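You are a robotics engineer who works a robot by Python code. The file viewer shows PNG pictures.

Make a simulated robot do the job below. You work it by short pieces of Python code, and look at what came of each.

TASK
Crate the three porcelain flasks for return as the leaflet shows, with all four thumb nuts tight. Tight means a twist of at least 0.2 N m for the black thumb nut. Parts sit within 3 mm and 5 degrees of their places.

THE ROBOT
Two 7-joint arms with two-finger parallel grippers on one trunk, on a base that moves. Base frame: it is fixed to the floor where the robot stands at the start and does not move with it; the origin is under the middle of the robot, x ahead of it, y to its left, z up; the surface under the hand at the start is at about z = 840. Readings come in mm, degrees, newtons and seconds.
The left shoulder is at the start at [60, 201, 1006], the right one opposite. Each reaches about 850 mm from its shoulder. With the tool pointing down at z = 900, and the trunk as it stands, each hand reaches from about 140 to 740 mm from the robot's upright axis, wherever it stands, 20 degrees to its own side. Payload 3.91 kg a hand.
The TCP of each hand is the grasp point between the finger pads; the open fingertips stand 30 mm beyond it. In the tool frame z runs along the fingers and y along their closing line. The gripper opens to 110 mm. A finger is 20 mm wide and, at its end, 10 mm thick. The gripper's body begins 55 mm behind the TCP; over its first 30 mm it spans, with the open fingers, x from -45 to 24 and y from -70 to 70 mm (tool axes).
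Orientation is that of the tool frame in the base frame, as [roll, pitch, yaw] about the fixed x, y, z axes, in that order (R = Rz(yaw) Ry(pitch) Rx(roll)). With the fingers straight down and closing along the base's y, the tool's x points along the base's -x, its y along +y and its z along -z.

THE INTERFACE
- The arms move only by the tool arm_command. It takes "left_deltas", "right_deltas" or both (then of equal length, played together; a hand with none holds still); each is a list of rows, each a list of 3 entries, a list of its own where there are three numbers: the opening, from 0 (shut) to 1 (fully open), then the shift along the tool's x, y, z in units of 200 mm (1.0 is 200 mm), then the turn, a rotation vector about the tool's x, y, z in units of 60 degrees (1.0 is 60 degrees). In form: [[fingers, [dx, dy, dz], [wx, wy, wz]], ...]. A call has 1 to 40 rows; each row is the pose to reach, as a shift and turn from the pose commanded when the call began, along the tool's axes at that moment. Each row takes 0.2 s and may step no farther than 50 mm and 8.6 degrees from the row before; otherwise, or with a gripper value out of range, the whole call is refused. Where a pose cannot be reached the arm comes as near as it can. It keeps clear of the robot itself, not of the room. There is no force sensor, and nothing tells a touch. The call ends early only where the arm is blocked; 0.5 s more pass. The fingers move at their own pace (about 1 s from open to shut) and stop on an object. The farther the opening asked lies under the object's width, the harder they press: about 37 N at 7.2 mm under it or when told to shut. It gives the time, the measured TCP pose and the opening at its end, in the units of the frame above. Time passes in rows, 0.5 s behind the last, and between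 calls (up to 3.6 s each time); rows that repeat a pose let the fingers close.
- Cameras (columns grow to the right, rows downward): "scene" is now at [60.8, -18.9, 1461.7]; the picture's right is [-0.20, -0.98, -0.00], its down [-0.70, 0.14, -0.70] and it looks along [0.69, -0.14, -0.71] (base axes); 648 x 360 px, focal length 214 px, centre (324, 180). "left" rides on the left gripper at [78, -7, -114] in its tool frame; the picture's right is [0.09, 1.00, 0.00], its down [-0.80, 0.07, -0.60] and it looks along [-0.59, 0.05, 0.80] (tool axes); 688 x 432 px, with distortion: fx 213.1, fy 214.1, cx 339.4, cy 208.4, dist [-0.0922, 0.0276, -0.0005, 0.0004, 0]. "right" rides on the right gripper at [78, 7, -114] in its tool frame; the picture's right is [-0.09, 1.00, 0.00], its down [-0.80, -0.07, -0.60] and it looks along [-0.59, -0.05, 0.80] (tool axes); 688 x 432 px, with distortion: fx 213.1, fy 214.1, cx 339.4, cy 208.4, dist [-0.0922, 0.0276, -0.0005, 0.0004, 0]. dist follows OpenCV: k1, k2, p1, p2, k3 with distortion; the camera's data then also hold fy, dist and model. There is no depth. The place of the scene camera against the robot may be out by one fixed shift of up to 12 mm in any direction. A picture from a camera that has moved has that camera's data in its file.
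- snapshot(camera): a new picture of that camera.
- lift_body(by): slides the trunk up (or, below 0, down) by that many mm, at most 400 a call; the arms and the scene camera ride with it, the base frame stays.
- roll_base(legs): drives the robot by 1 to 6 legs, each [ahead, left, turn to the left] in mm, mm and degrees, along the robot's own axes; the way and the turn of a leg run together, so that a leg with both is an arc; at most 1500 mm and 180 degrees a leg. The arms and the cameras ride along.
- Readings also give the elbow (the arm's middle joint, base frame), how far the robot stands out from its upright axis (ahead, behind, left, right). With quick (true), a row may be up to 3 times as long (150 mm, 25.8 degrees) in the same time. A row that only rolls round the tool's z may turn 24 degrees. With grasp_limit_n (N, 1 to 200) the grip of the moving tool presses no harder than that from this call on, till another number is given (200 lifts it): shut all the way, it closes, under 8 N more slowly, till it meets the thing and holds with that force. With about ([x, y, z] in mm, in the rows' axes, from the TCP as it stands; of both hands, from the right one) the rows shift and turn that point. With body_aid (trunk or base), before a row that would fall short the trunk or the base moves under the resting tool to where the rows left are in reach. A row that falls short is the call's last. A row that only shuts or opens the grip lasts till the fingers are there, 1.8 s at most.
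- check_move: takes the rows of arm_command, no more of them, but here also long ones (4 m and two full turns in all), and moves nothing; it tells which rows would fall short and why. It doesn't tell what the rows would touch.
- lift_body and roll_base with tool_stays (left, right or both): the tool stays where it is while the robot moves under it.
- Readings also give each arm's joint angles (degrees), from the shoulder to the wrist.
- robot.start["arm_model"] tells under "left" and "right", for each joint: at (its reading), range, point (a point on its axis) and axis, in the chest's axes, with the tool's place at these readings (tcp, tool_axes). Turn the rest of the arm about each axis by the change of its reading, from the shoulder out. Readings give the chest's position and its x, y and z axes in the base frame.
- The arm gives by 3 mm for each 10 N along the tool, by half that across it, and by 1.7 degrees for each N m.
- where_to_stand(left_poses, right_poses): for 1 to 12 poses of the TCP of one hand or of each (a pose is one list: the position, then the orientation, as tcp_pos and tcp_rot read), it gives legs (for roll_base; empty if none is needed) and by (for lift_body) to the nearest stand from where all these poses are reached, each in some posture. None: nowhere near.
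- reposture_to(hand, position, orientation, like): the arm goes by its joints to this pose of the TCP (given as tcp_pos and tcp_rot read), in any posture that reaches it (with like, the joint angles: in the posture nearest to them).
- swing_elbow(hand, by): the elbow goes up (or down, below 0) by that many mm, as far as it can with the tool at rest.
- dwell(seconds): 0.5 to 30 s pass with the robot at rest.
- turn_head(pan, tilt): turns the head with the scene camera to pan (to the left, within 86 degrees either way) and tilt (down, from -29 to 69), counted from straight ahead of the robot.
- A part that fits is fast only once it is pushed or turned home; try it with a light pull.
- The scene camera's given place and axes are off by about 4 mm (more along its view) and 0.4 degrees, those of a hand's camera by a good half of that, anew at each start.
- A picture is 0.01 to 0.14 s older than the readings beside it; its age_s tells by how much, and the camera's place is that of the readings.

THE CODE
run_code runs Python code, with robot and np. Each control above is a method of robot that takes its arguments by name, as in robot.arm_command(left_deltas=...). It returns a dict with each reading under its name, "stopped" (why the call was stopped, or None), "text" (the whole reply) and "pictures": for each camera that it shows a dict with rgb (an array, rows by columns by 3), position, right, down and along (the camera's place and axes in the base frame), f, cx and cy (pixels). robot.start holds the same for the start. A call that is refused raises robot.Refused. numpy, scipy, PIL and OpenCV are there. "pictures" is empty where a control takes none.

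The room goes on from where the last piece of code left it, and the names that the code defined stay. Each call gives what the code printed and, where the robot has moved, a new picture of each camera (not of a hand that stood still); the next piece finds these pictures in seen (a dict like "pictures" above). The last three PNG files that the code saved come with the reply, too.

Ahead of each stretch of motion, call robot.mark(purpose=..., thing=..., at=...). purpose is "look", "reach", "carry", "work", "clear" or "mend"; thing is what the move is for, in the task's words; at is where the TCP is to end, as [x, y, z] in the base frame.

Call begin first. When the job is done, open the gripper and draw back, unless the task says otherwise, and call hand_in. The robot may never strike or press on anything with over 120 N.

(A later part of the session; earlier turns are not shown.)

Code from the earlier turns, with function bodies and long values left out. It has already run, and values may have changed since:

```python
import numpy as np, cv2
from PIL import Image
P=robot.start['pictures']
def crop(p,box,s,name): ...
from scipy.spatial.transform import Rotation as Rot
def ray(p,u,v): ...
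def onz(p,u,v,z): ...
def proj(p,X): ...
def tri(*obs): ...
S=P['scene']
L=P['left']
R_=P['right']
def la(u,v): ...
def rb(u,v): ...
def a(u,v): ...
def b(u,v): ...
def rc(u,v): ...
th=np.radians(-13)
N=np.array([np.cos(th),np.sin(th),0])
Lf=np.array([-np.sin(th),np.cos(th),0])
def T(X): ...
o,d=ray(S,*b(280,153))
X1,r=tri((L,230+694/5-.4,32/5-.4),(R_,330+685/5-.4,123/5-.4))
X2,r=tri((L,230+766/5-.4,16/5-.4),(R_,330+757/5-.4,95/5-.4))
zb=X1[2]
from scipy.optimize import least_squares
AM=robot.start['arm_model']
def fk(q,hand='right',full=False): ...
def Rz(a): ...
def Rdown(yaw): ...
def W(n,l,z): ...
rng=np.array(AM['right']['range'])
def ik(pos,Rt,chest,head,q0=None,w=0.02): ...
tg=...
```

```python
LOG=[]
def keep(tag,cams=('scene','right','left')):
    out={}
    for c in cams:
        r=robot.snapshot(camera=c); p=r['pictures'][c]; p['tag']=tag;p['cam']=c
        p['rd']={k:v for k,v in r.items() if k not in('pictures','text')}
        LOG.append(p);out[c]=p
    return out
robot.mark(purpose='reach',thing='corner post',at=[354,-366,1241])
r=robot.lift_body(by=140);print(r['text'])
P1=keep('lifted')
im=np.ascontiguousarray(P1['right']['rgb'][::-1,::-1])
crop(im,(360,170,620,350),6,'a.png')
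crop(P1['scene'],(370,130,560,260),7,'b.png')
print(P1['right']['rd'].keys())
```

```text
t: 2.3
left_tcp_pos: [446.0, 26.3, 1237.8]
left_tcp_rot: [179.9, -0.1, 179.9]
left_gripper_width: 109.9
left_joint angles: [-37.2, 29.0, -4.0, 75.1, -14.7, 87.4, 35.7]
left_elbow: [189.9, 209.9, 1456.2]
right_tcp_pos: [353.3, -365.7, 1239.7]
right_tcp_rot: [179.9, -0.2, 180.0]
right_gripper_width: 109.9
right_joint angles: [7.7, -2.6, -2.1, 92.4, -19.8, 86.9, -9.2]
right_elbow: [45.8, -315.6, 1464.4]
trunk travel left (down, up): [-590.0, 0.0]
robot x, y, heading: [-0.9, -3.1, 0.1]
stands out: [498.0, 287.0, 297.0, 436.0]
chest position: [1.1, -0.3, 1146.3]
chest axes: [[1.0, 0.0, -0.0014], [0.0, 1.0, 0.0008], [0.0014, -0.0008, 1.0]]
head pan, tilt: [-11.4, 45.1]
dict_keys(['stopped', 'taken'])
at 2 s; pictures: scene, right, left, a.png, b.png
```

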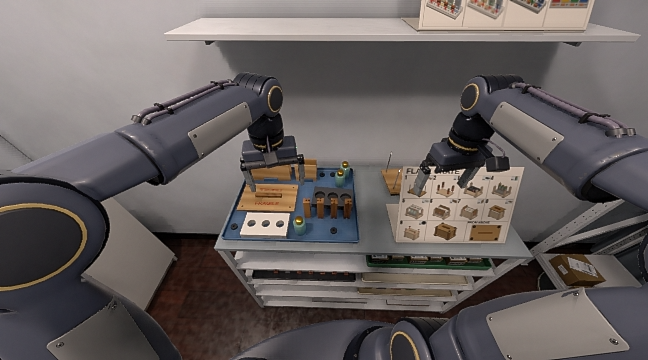

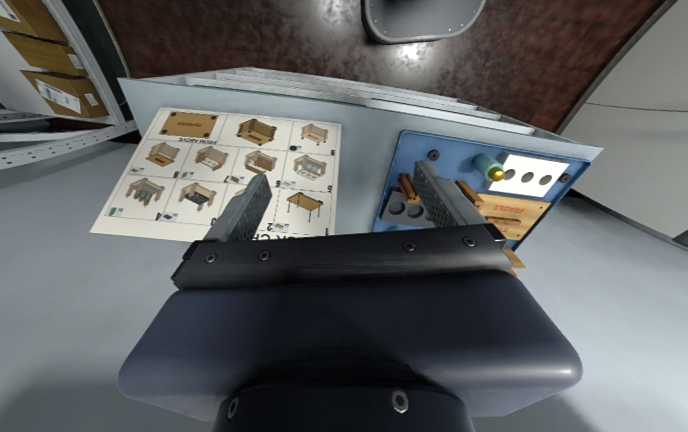

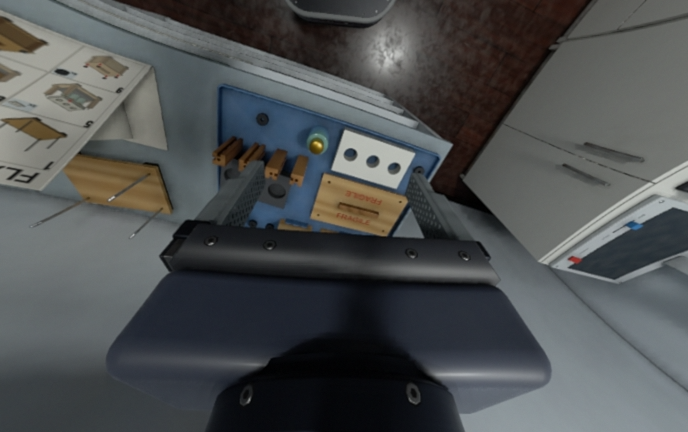

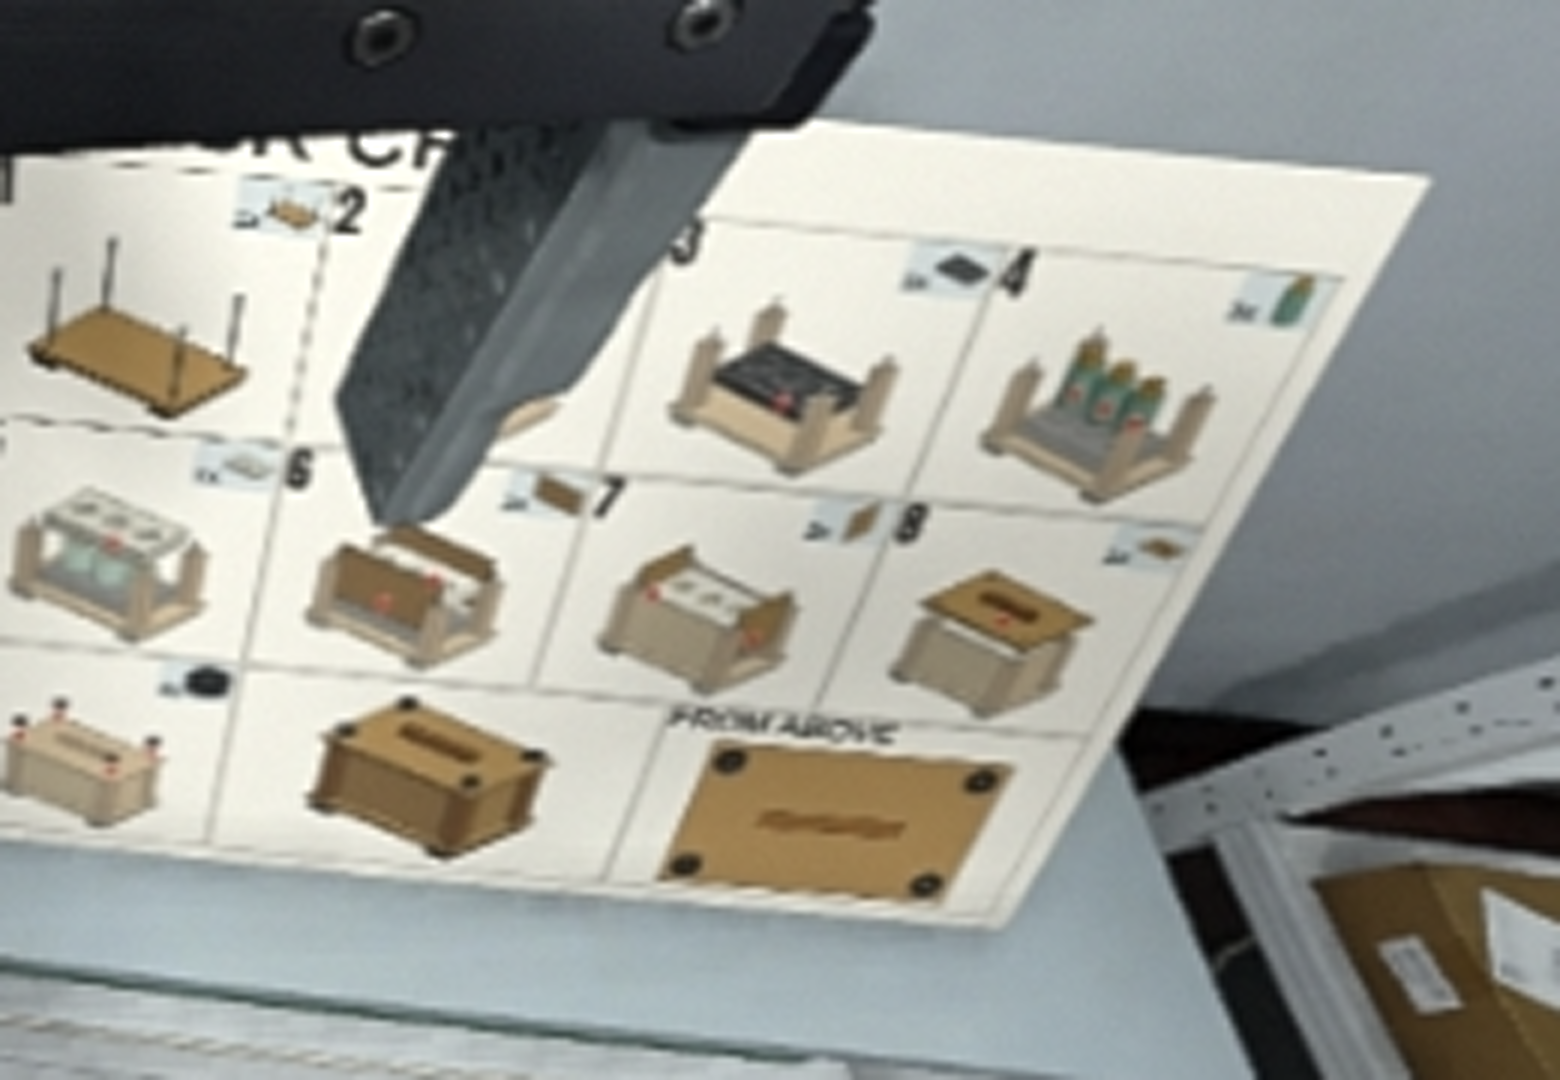

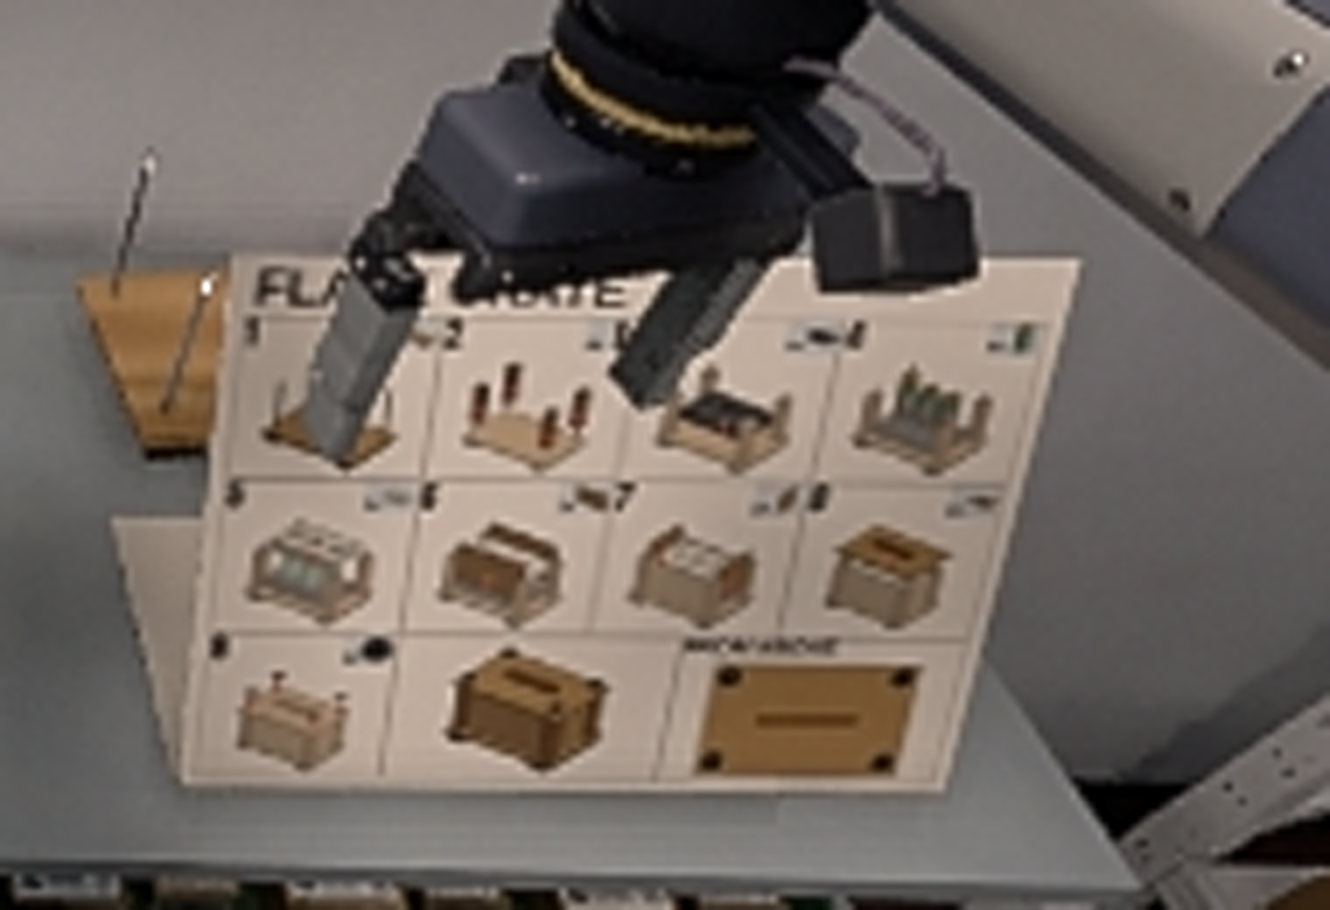

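```python
S1=P1['scene'];L1=P1['left'];R1=P1['right']
crop(S1,(140,0,648,70),3,'a.png')
crop(L1,(0,60,460,250),3.4,'b.png')
crop(S1,(150,150,380,260),6,'c.png')
def b1(u,v): return (370+u/7-0.43,130+v/7-0.43)
def rc1(u,v): return (687-(360+u/6-0.42),431-(170+v/6-0.42))
for n,obs in [('leaf TL',[(S,*b(280,153)),(S1,*b1(232,254)),(L1,41,191)]),('leaf TR',[(S1,*b1(1083,258)),(R1,*rc1(1433,178))])]:
    X,r=tri(*obs);print(n,X,T(X),r)
print(S1['position'])
for uv in [(170,233),(210,234),(545,243)]: print(T(onz(S1,*uv,0)),T(onz(S1,*uv,80)))
```

```text
leaf TL [ 553.6 -396.8 1107.7] [ 628.7 -262.1 1107.7] [0.3, 1.3, 1.2]
leaf TR [ 490.2 -850.9 1083.1] [ 669.  -718.9 1083.1] [0.6, 0.6]
[  61.1  -19.  1601.4]
[ 982.6 1329.     0. ] [ 936.7 1262.3   80. ]
[982.7 985.8   0. ] [936.8 936.3  80. ]
[  978.1 -1784.1     0. ] [  932.4 -1695.2    80. ]
at 2 s; pictures: a.png, b.png, c.png
```

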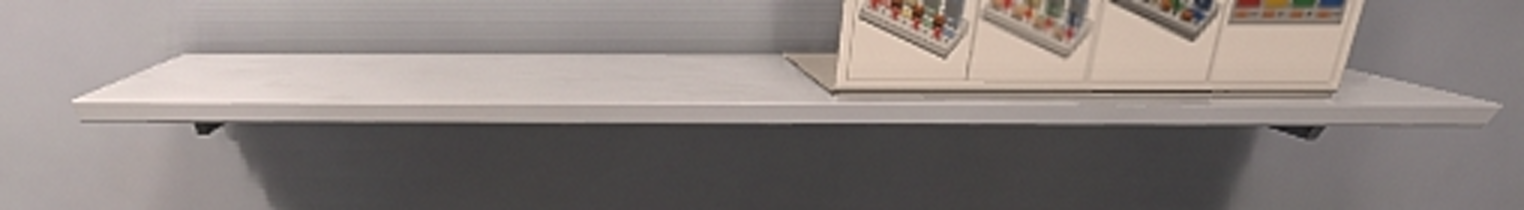

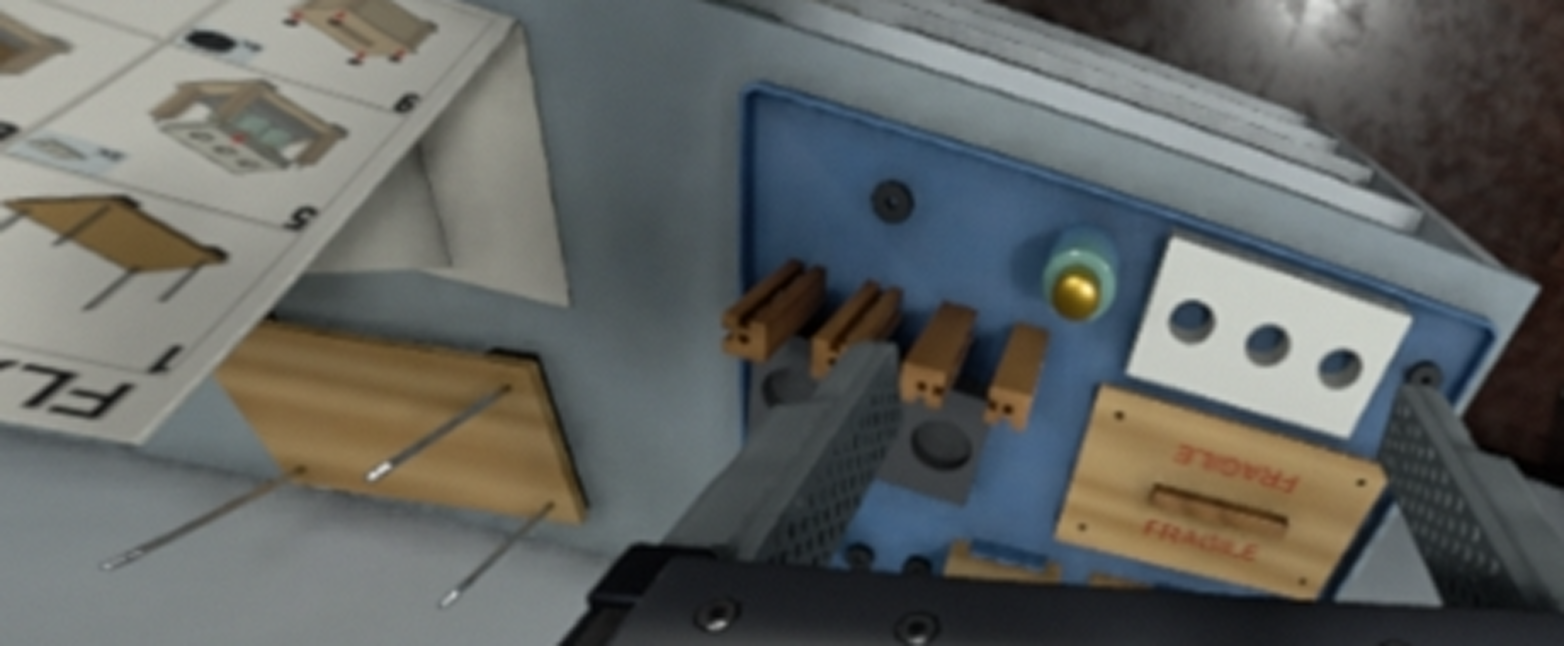

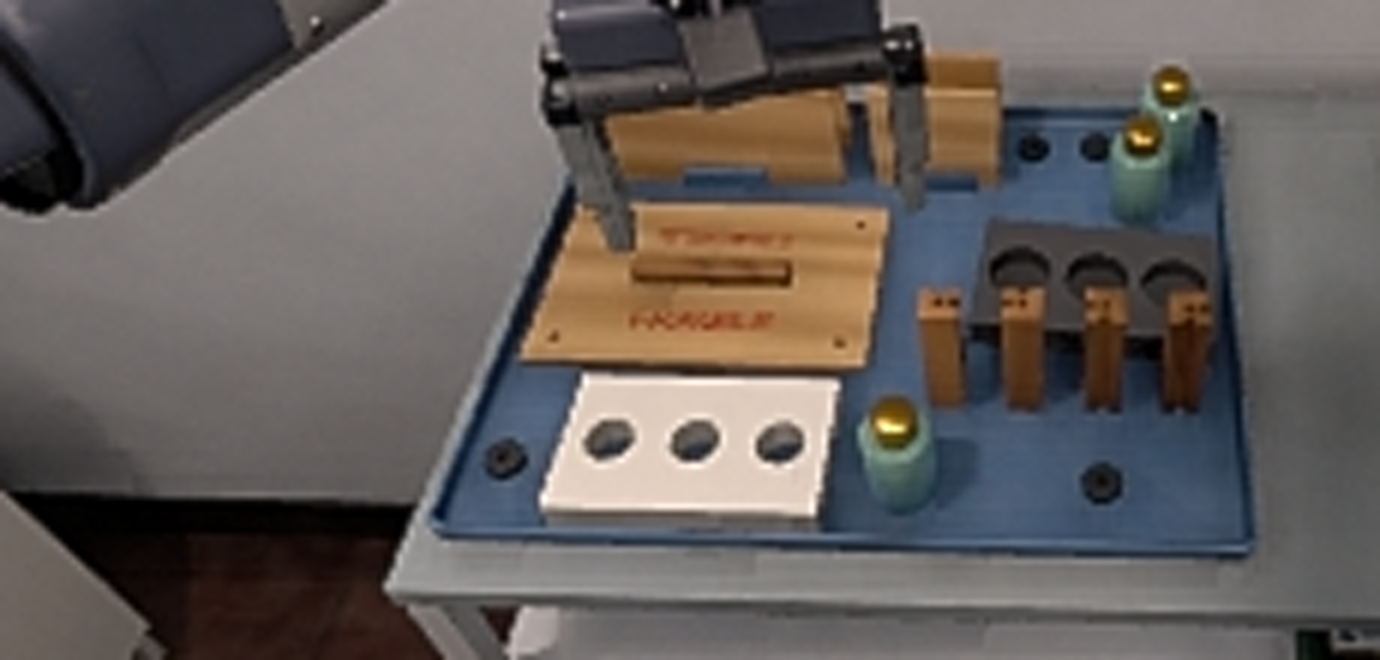

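```python
def onn(p,u,v,n):
    o,d=ray(p,u,v); return o+d*(n-o@N)/(d@N)
for nw in (920,940):
    X=onn(S1,300,17.7,nw);print(T(X))
    F=onz(S1,300,33.7,X[2]);print(T(F),T(onn(S1,300,41,T(F)[0])),T(onz(S1,164.5,33.5,X[2])),T(onz(S1,640,35,X[2])))
    print('bracket',T(onn(S1,208,44.5,nw)),T(onn(S1,577,46,nw)))
for z in (1100,1107):
    print(T(onz(S1,*b1(232,254),z)),T(onz(S1,*b1(1083,258),z)),T(onz(R1,*rc1(1433,178),z)),T(onz(L1,41,190.5,z)))
```

```text
[ 920.    97.3 1481.1]
[ 692.8   72.8 1481.1] [ 692.8   74.1 1465.6] [ 686.2  410.8 1481.1] [ 700.3 -753.9 1481.1]
bracket [ 920.   428.4 1404.1] [ 920.  -838.2 1407.2]
[ 940.    99.7 1478.3]
[ 707.5   74.6 1478.3] [ 707.5   75.9 1462.4] [ 700.8  420.5 1478.3] [ 715.1 -771.4 1478.3]
bracket [ 940.   438.5 1399.5] [ 940.  -857.6 1402.7]
[ 639.5 -266.9 1100. ] [ 648.4 -695.  1100. ] [ 650.2 -692.7 1100. ] [ 634.4 -271.6 1100. ]
[ 631.4 -263.3 1107. ] [ 640.2 -685.3 1107. ] [ 642.1 -681.6 1107. ] [ 626.7 -261.4 1107. ]
at 2 s; pictures: none, as the robot has not moved
```

```python
print(T(onz(S,258,301,0)),T(onz(S,452,307,0)))
def leg_to(x,y,h,cur):
    d=Rz(-cur[2])[:2,:2]@np.array([x-cur[0],y-cur[1]]);t=np.radians(h-cur[2])
    if abs(t)<1e-4: return [float(d[0]),float(d[1]),0.0]
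    V=np.array([[np.sin(t),-(1-np.cos(t))],[1-np.cos(t),np.sin(t)]])/t
    ab=np.linalg.solve(V,d);return [float(ab[0]),float(ab[1]),float(h-cur[2])]
g=W(128,-147,0);leg=leg_to(g[0],g[1],54,r['robot x, y, heading']);print(leg)
robot.mark(purpose='reach',thing='corner post',at=[float(x) for x in W(603,35,1240)])
r=robot.roll_base(legs=[leg]);print(r['text'])
r=robot.turn_head(pan=-72,tilt=47);print(r['text'])
ST=r
P2=keep('stand')
print(T(np.array(r['right_tcp_pos'])),T(np.r_[r['robot x, y, heading'][:2],0]))
```

```text
[450.  414.6   0. ] [ 450.8 -769.5    0. ]
Traceback (most recent call last):
  File "code10", line 8, in <module>
    g=W(128,-147,0);leg=leg_to(g[0],g[1],54,r['robot x, y, heading']);print(leg)
                                            ~^^^^^^^^^^^^^^^^^^^^^^^
TypeError: list indices must be integers or slices, not str
at 2 s; pictures: none, as the robot has not moved
```

```python
g=W(130,-147,0);leg=leg_to(g[0],g[1],54,[-0.9,-3.1,0.1]);print(leg)
robot.mark(purpose='reach',thing='corner post',at=[float(x) for x in W(603,35,1240)])
ST=robot.roll_base(legs=[leg]);print(ST['text'])
robot.mark(purpose='look',thing='tray and crate base',at=[float(x) for x in ST['right_tcp_pos']])
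ST=robot.turn_head(pan=-72,tilt=47);print(ST['text'])
P2=keep('stand')
print(T(np.array(ST['right_tcp_pos'])),T(np.r_[ST['robot x, y, heading'][:2],0]))
```

```text
[7.406227578881318, -201.15964490116434, 53.9]
t: 5.4
left_tcp_pos: [334.6, 205.7, 1237.1]
left_tcp_rot: [180.0, -0.2, -125.6]
left_gripper_width: 109.9
left_joint angles: [-37.3, 29.0, -4.0, 75.1, -14.7, 87.5, 35.7]
left_elbow: [37.6, 106.0, 1456.7]
right_tcp_pos: [600.3, -98.8, 1241.0]
right_tcp_rot: [179.9, -0.2, -125.5]
right_gripper_width: 109.9
right_joint angles: [7.6, -2.7, -2.1, 92.4, -19.8, 87.0, -9.2]
right_elbow: [380.0, -323.1, 1464.2]
trunk travel left (down, up): [-590.0, 0.0]
robot x, y, heading: [94.3, -175.0, 54.5]
stands out: [497.0, 287.0, 297.0, 436.0]
chest position: [98.3, -172.2, 1146.3]
chest axes: [[0.5812, 0.8137, -0.0013], [-0.8137, 0.5812, 0.0008], [0.0014, 0.0006, 1.0]]
head pan, tilt: [-11.4, 45.1]
t: 7.1
left_tcp_pos: [334.8, 205.9, 1237.1]
left_tcp_rot: [179.9, -0.1, -125.6]
left_gripper_width: 109.9
left_joint angles: [-37.2, 29.0, -4.0, 75.1, -14.7, 87.5, 35.7]
left_elbow: [37.9, 107.0, 1456.7]
right_tcp_pos: [600.4, -98.7, 1241.0]
right_tcp_rot: [179.9, -0.2, -125.6]
right_gripper_width: 109.9
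right_joint angles: [7.6, -2.7, -2.1, 92.4, -19.8, 87.0, -9.2]
right_elbow: [380.0, -323.1, 1464.2]
trunk travel left (down, up): [-590.0, 0.0]
robot x, y, heading: [94.2, -175.0, 54.4]
stands out: [498.0, 287.0, 297.0, 436.0]
chest position: [98.3, -172.1, 1146.3]
chest axes: [[0.5815, 0.8135, -0.0014], [-0.8135, 0.5815, 0.0008], [0.0014, 0.0007, 1.0]]
head pan, tilt: [-72.0, 47.1]
[ 607.2   38.9 1241. ] [ 131.2 -149.3    0. ]
at 7 s; pictures: scene, right, left
```

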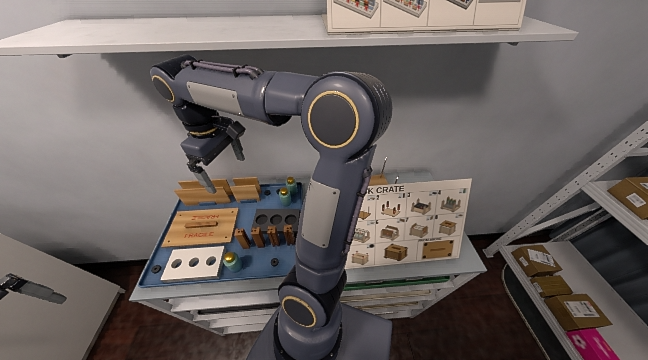

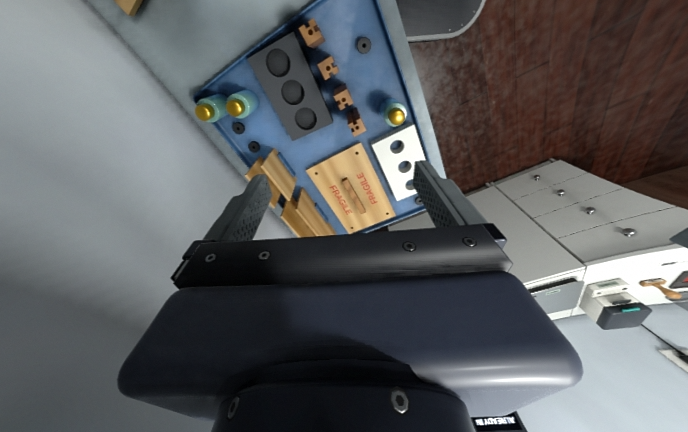

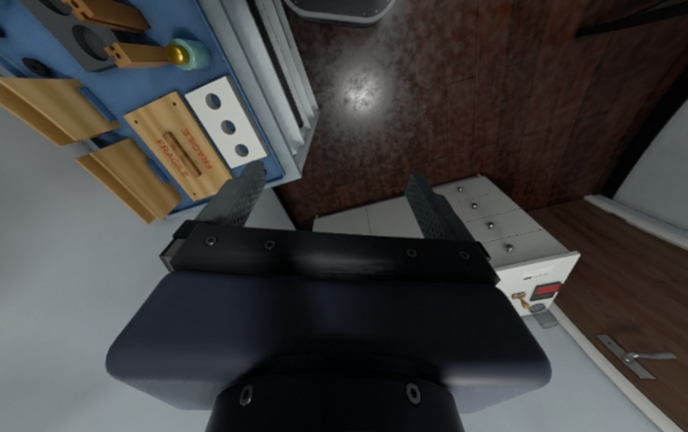

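```python
def rect(p,z,nr,lr,s,name=None,grid=20,frame=None):
    # top view: up = +n, left = +l ; s px per mm
    ns=nr[1]-(np.arange(int((nr[1]-nr[0])*s))+.5)/s; ls=lr[1]-(np.arange(int((lr[1]-lr[0])*s))+.5)/s
    LL,NN=np.meshgrid(ls,ns)
    if frame is None: X=NN[...,None]*N+LL[...,None]*Lf+np.array([0,0,z])
    else: X=frame[0]*np.array([1,1,0])+NN[...,None]*frame[1]+LL[...,None]*frame[2]+np.array([0,0,z])
    uv=proj(p,X.reshape(-1,3)).reshape(*NN.shape,2).astype(np.float32)
    im=cv2.remap(np.ascontiguousarray(p['rgb']),uv[...,0],uv[...,1],cv2.INTER_CUBIC)
    raw=im.copy()
    if grid:
        for n in range(int(np.ceil(nr[0]/grid))*grid,int(nr[1])+1,grid):
            y=int(round((nr[1]-n)*s-.5));cv2.line(im,(0,y),(12,y),(255,255,0),1);cv2.putText(im,str(n),(14,y+4),0,.4,(255,255,0),1)
            for l in range(int(np.ceil(lr[0]/grid))*grid,int(lr[1])+1,grid):
                x=int(round((lr[1]-l)*s-.5));cv2.drawMarker(im,(x,y),(255,255,0),cv2.MARKER_CROSS,5,1)
        for l in range(int(np.ceil(lr[0]/grid))*grid,int(lr[1])+1,grid):
            x=int(round((lr[1]-l)*s-.5));cv2.putText(im,str(l),(x-12,12),0,.4,(255,255,0),1)
    if name: Image.fromarray(im).save(name)
    return im
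R2=P2['right'];L2=P2['left'];S2=P2['scene']
crop(R2,(190,0,440,240),5,'a.png')
rect(R2,955,(540,640),(-110,110),6,'b.png')
rect(R2,870,(460,920),(-150,420),2.4,'c.png',grid=50)
```

```text
at 7 s; pictures: a.png, b.png, c.png
```

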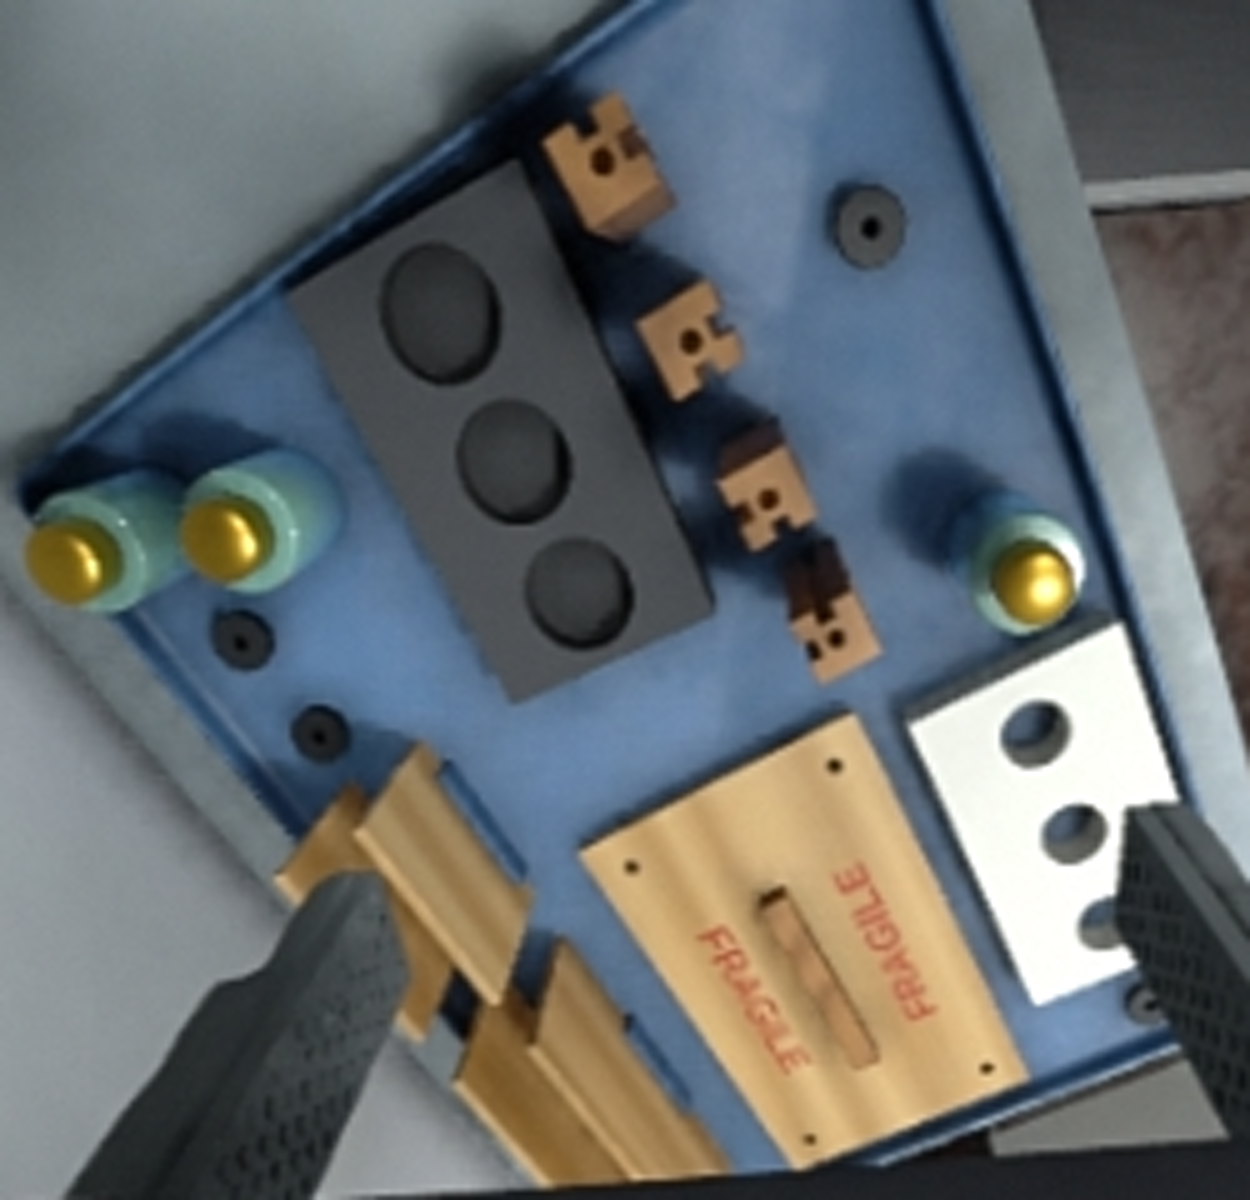

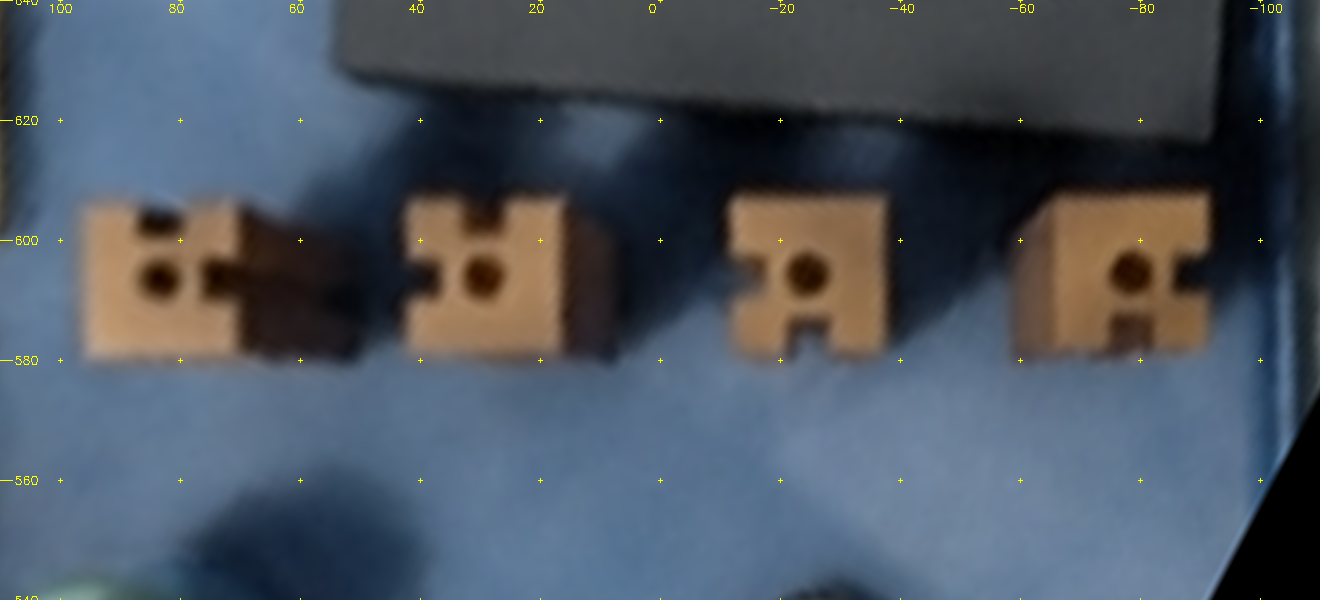

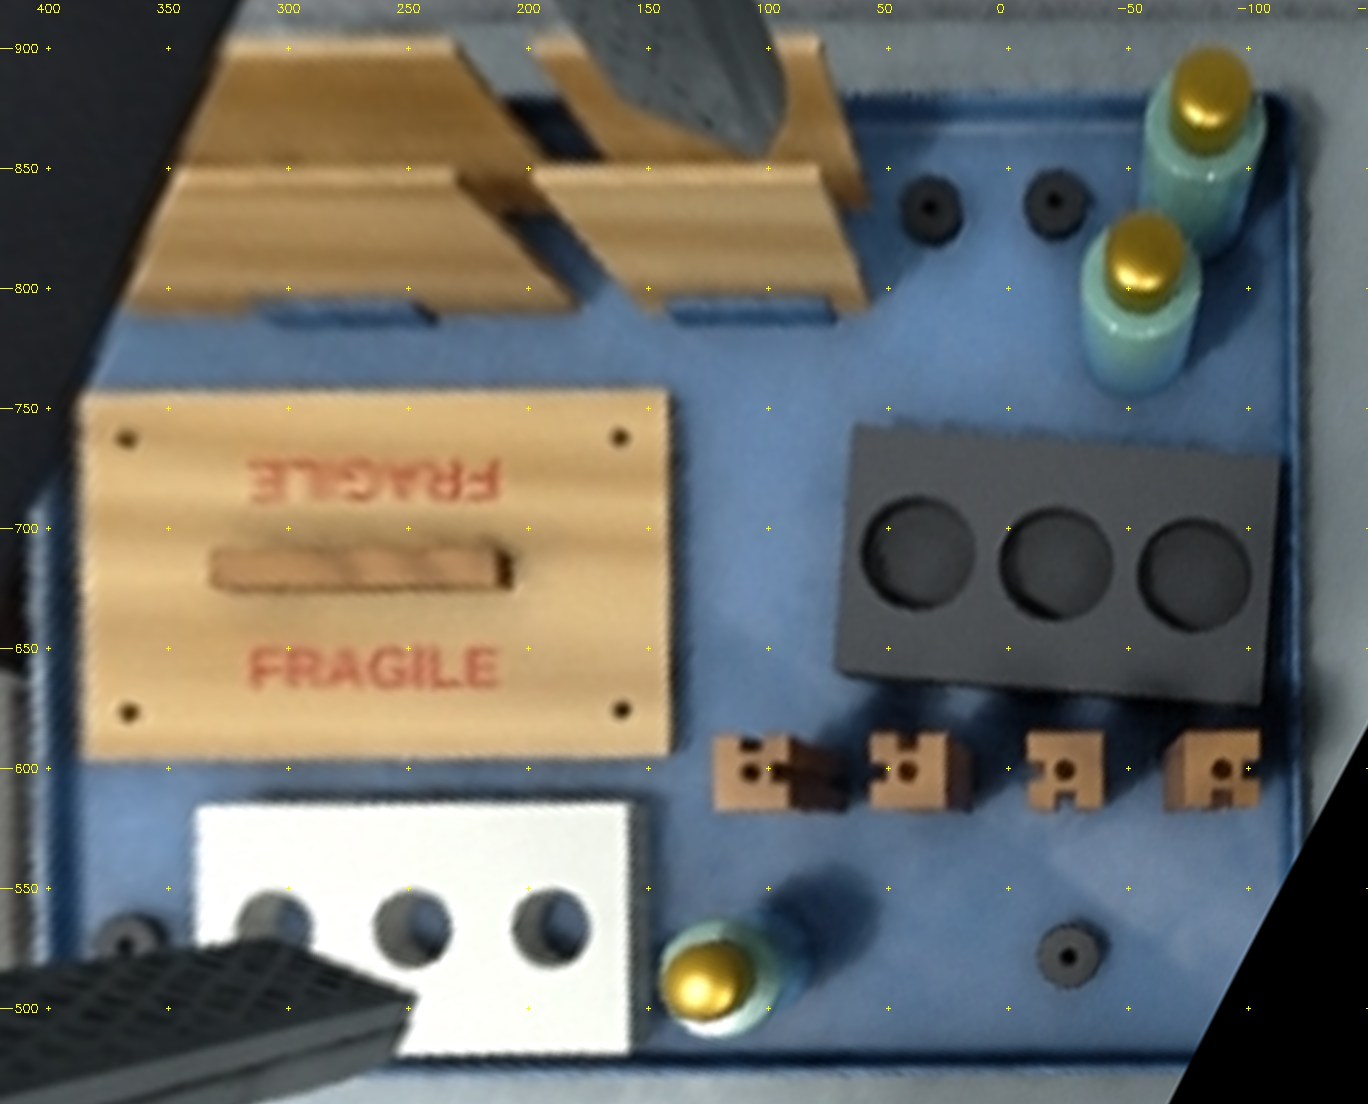

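```python
np.set_printoptions(precision=4,suppress=True,linewidth=160)
for c in ('right','left','scene'):
    for p in (P[c],P1[c],P2[c],seen[c]):
        print(c,p['position'],p['right'],p['down'],p['along'])
print(P2['right']['rd'])
np.set_printoptions(precision=1,suppress=True,linewidth=160)
pt={'position':np.array([78,7,-114.]),'right':np.array([-0.0872,0.9962,0]),'down':np.array([-0.8013,-0.0701,-0.5941]),'along':np.array([-0.5918,-0.0518,0.8044]),'f':213.1,'fy':214.1,'cx':339.4,'cy':208.4,'dist':P['right']['dist']}
for uv in [(118,380),(582,370),(172,280),(512,270),(195,243),(503,226),(180,290),(520,277)]:
    o,d=ray(pt,*uv);print(uv,o+d*(24-o[0])/d[0])
crop(R2,(170,140,520,300),4,'a.png')
crop(S2,(130,40,400,200),5,'b.png')
```

```text
right [ 276.6 -358.9 1214.9] [0.0878 0.9961 0.0006] [ 0.8013 -0.0709  0.5941] [ 0.5918 -0.0518 -0.8044]
right [ 278.6 -359.3 1355.2] [0.088  0.9961 0.0013] [ 0.8018 -0.0716  0.5933] [ 0.5911 -0.0512 -0.805 ]
right [ 550.3 -156.6 1355. ] [-0.7583  0.6519  0.0017] [0.5261 0.6105 0.592 ] [ 0.3849  0.4498 -0.806 ]
right [ 550.3 -156.6 1355. ] [-0.7583  0.6519  0.0017] [0.5261 0.6105 0.592 ] [ 0.3849  0.4498 -0.806 ]
left [ 367.3   18.  1212.4] [-0.0872  0.9962 -0.0011] [0.8013 0.0709 0.5941] [ 0.5919  0.051  -0.8044]
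left [ 366.7   17.3 1353.2] [-0.0879  0.9961  0.0035] [0.8036 0.0689 0.5912] [ 0.5886  0.0547 -0.8065]
left [ 294.4  136.2 1352.9] [-0.8618  0.5072  0.0025] [0.4097 0.6933 0.5928] [ 0.2989  0.5119 -0.8054]
left [ 294.4  136.2 1352.9] [-0.8618  0.5072  0.0025] [0.4097 0.6933 0.5928] [ 0.2989  0.5119 -0.8054]
scene [  60.8  -18.9 1461.7] [-0.1971 -0.9804 -0.0005] [-0.6958  0.1402 -0.7044] [ 0.6907 -0.1385 -0.7098]
scene [  61.1  -19.  1601.4] [-0.1971 -0.9804 -0.0005] [-0.6958  0.1402 -0.7044] [ 0.6906 -0.1385 -0.7098]
scene [ 166.3 -222.2 1598.5] [-0.3011 -0.9536  0.0011] [-0.6992  0.22   -0.6802] [ 0.6484 -0.2055 -0.733 ]
scene [ 166.3 -222.2 1598.5] [-0.3011 -0.9536  0.0011] [-0.6992  0.22   -0.6802] [ 0.6484 -0.2055 -0.733 ]
{'stopped': None, 'taken': ''}
(118, 380) [  24.   -49.  -100.9]
(582, 370) [  24.    51.4 -101.1]
(172, 280) [ 24.  -54.  -74.2]
(512, 270) [ 24.   53.3 -77.1]
(195, 243) [ 24.  -55.3 -56.9]
(503, 226) [ 24.   62.  -58.4]
(180, 290) [ 24.  -48.5 -78. ]
(520, 277) [ 24.   54.1 -79.6]
at 7 s; pictures: a.png, b.png
```

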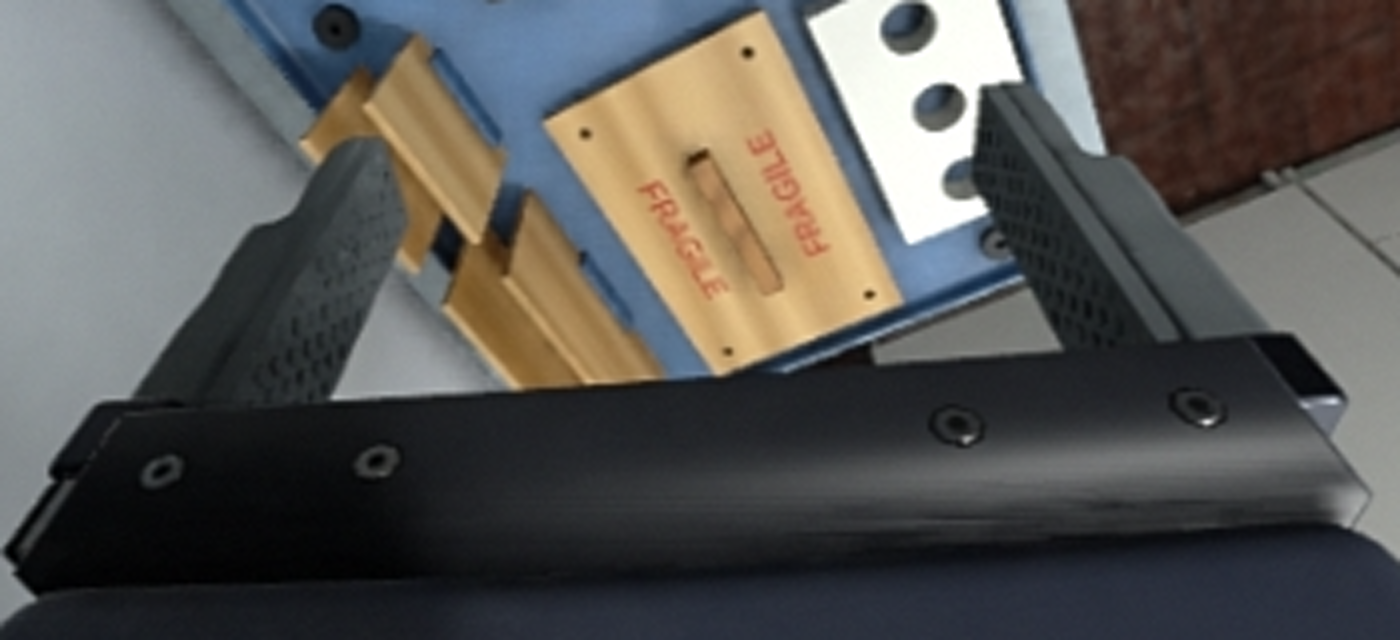

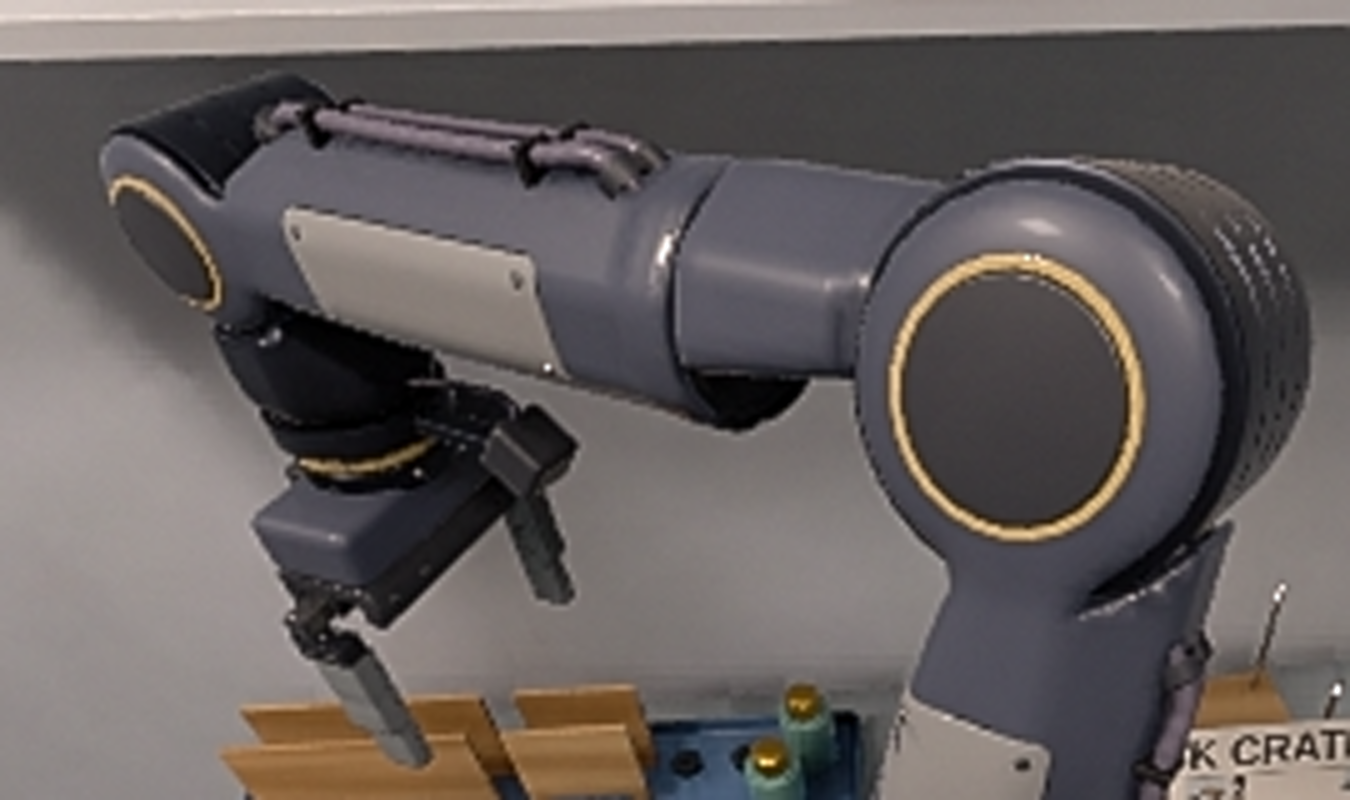

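```python
from scipy.spatial.transform import Slerp
def Rpsi(psi): return Rdown(psi-13)
CMD={'p':np.array([600.8,-98.2,1241.0]),'R':Rdown(180+54.44),'psi':247.44,'g':1.0}
RM=np.array([[-0.0872,0.9962,0],[-0.8013,-0.0701,-0.5941],[-0.5918,-0.0518,0.8044]]).T
u_,_,v_=np.linalg.svd(RM);RM=u_@v_
PM=np.array([78,7,-114.])
def path(wps,v=42,rad=40,vend=None,w=8.0):
    # wps: list of (n,l,z,psi) in the table frame; returns list of such points, one per row
    pts=[np.r_[T(CMD['p']),CMD['psi']]]+[np.array(x,float) for x in wps]
    sc=np.array([1,1,1,1.]);dense=[pts[0]]
    for i in range(1,len(pts)):
        a_,b_=pts[i-1],pts[i]
        if i<len(pts)-1:
            c_=pts[i+1];r_=rad[i-1] if hasattr(rad,'__len__') else rad
            l1=max(np.linalg.norm((b_-a_)[:3]),1e-6);l2=max(np.linalg.norm((c_-b_)[:3]),1e-6)
            s1=b_+(a_-b_)*min(r_/l1,.5);s2=b_+(c_-b_)*min(r_/l2,.5)
            st=dense[-1]
            dense+=[st+(s1-st)*t for t in np.linspace(0,1,60)[1:]]
            dense+=[(1-t)**2*s1+2*t*(1-t)*b_+t*t*s2 for t in np.linspace(0,1,40)[1:]]
        else:
            st=dense[-1];dense+=[st+(b_-st)*t for t in np.linspace(0,1,60)[1:]]
    D=np.array(dense);dd=np.diff(D,axis=0)
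    ds=np.maximum(np.linalg.norm(dd[:,:3],axis=1)/v,np.abs(dd[:,3])/w)+1e-9
    s=np.r_[0,np.cumsum(ds)];tot=s[-1]
    n=max(1,int(np.ceil(tot)))
    while True:
        k=np.arange(n);prof=np.minimum(1,np.minimum((k+1)/2.,(n-k)/3.))
        if prof.sum()>=tot-1e-6: break
        n+=1
    ss=np.cumsum(prof)/prof.sum()*tot
    return [np.array([np.interp(x,s,D[:,j]) for j in range(4)]) for x in ss]
def rows_of(pts,g):
    gs=g if hasattr(g,'__len__') else [g]*len(pts);rows=[]
    for q,gg in zip(pts,gs):
        d=CMD['R'].T@(W(*q[:3])-CMD['p'])/200;w=Rot.from_matrix(CMD['R'].T@Rpsi(q[3])).as_rotvec()
        w=np.array([0,0,-(q[3]-CMD['psi'])/60.])
        rows.append([float(gg),[float(x) for x in d],[float(x) for x in w]])
    return rows
def report(r):
    m=T(np.array(r['right_tcp_pos']));c=T(CMD['p']);ro=r['right_tcp_rot']
    print('t',r['t'],'stopped',r['stopped'],'cmd',c,round(CMD['psi'],2),'meas-cmd',m-c,'rot',[round((ro[0]%360)-180,2),ro[1],round((ro[2]+13-CMD['psi']+180)%360-180,2)],'w',r['right_gripper_width'],'\n  q',r['right_joint angles'],'elbow',T(np.array(r['right_elbow'])),'chest z',r['chest position'][2])
def run(pts,g=None,quiet=False,**kw):
    global ST
    if g is None: g=CMD['g']
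    gs=list(g) if hasattr(g,'__len__') else [g]*len(pts)
    for i in range(0,len(pts),40):
        pp=pts[i:i+40];gg=gs[i:i+40]
        ST=robot.arm_command(right_deltas=rows_of(pp,gg),**kw)
        CMD['p']=W(*pp[-1][:3]);CMD['psi']=float(pp[-1][3]);CMD['R']=Rpsi(CMD['psi']);CMD['g']=gg[-1]
        if not quiet: report(ST)
        if ST['stopped']:
            print(ST['text']);raise RuntimeError('stopped')
    return ST
def cur(): return np.r_[T(CMD['p']),CMD['psi']]
def mark(purpose,thing,q): robot.mark(purpose=purpose,thing=thing,at=[round(float(x),1) for x in W(*q[:3])])
VIEWS={}
def snap(tag):
    p=robot.snapshot(camera='right')['pictures']['right'];p=dict(p)
    p['cp']=CMD['p'].copy();p['cR']=CMD['R'].copy();p['st']={k:v for k,v in ST.items() if k not in('pictures','text')};p['tag']=tag
    VIEWS[tag]=p;return p
def check(pts,g=None):
    r=robot.check_move(right_deltas=rows_of(pts,CMD['g'] if g is None else g));return r['text']
v0=snap('v0')
print(check([np.array(x) for x in [(593,83,1050,270),(593,83,947,270),(593,83,1115,270),(737,-303,1115,276),(737,-303,970,276),(737,-303,1115,276),(875,-500,1115,276)]]))
pts=path([(593,83,1060,270)])
mark('reach','corner post',(593,83,947))
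run(pts,np.linspace(1,0.45,len(pts)))
v1=snap('v1')
```

```text
every row is in reach
t 9.2 stopped None cmd [ 593.   83. 1060.] 270.0 meas-cmd [-1.6  0.7  4. ] rot [-0.1, -0.3, -0.2] w 49.9 
  q [10.5, 12.7, -4.2, 109.8, -22.8, 54.7, -24.2] elbow [ 485.  -149.3 1453.2] chest z 1146.3
at 9 s; pictures: scene, right
```

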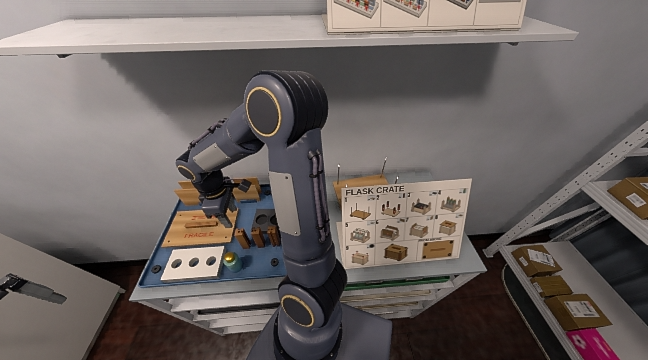

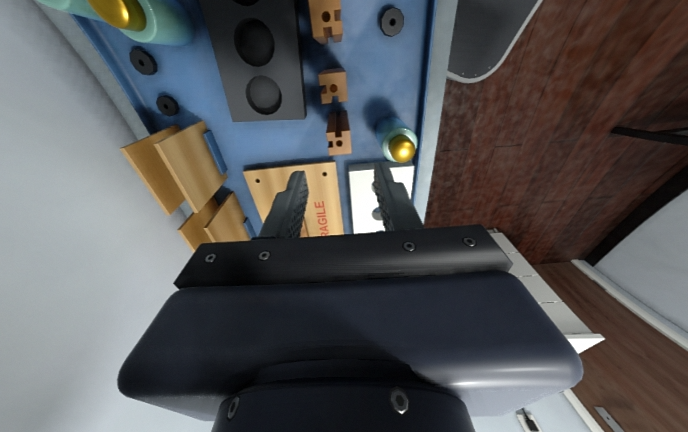

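```python
def tcp_of(p):
    Rc=np.array([p['right'],p['down'],p['along']]).T
    Rt=Rc@RM.T;return np.array(p['position'])-Rt@PM,Rt
def show_pose(p,cp=None,cR=None):
    cp=p.get('cp',CMD['p']) if cp is None else cp;cR=p.get('cR',CMD['R']) if cR is None else cR
    a_,b_=tcp_of(p);print('cam-derived tcp-cmd',T(a_-cp),'rotvec(n,l,z)',np.round(T(np.degrees(Rot.from_matrix(b_@cR.T).as_rotvec())),2).tolist())
show_pose(v0);show_pose(ST['pictures']['right']);show_pose(v1);show_pose(seen['right'])
def fkw(st):
    p,Rt=fk(st['right_joint angles']);C=np.array(st['chest axes']).T
    return np.array(st['chest position'])+C@p,C@Rt
for v in (v0,v1):
    p,Rt=fkw(v['st']);print('fk-cmd',T(p-v['cp']),np.round(T(np.degrees(Rot.from_matrix(Rt@v['cR'].T).as_rotvec())),2).tolist())
rect(v1,955,(540,640),(-50,130),7,'b.png')
crop(v1,(110,0,450,250),4,'a.png')
```

```text
cam-derived tcp-cmd [ 0.2  0.8 -0.2] rotvec(n,l,z) [-0.09, 0.16, -0.12]
Traceback (most recent call last):
  File "code15", line 8, in <module>
    show_pose(v0);show_pose(ST['pictures']['right']);show_pose(v1);show_pose(seen['right'])
                            ~~~~~~~~~~~~~~^^^^^^^^^
KeyError: 'right'
at 9 s; pictures: none, as the robot has not moved
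```

```python
show_pose(v1);show_pose(seen['right'])
def fkw(st):
    p,Rt=fk(st['right_joint angles']);C=np.array(st['chest axes']).T
    return np.array(st['chest position'])+C@p,C@Rt
for v in (v0,v1):
    p,Rt=fkw(v['st']);print('fk-cmd',T(p-v['cp']),np.round(T(np.degrees(Rot.from_matrix(Rt@v['cR'].T).as_rotvec())),2).tolist())
rect(v1,955,(540,640),(-50,130),7,'b.png')
crop(v1,(110,0,450,250),4,'a.png')
```

```text
cam-derived tcp-cmd [-0.5  1.5  4.3] rotvec(n,l,z) [-0.16, 0.23, -0.22]
cam-derived tcp-cmd [-0.5  1.5  4.3] rotvec(n,l,z) [-0.16, 0.23, -0.22]
fk-cmd [-2.4 -1.2  1.9] [0.02, 0.09, -0.03]
fk-cmd [-2.7 -0.6  5.6] [-0.12, 0.12, -0.06]
at 9 s; pictures: b.png, a.png
```

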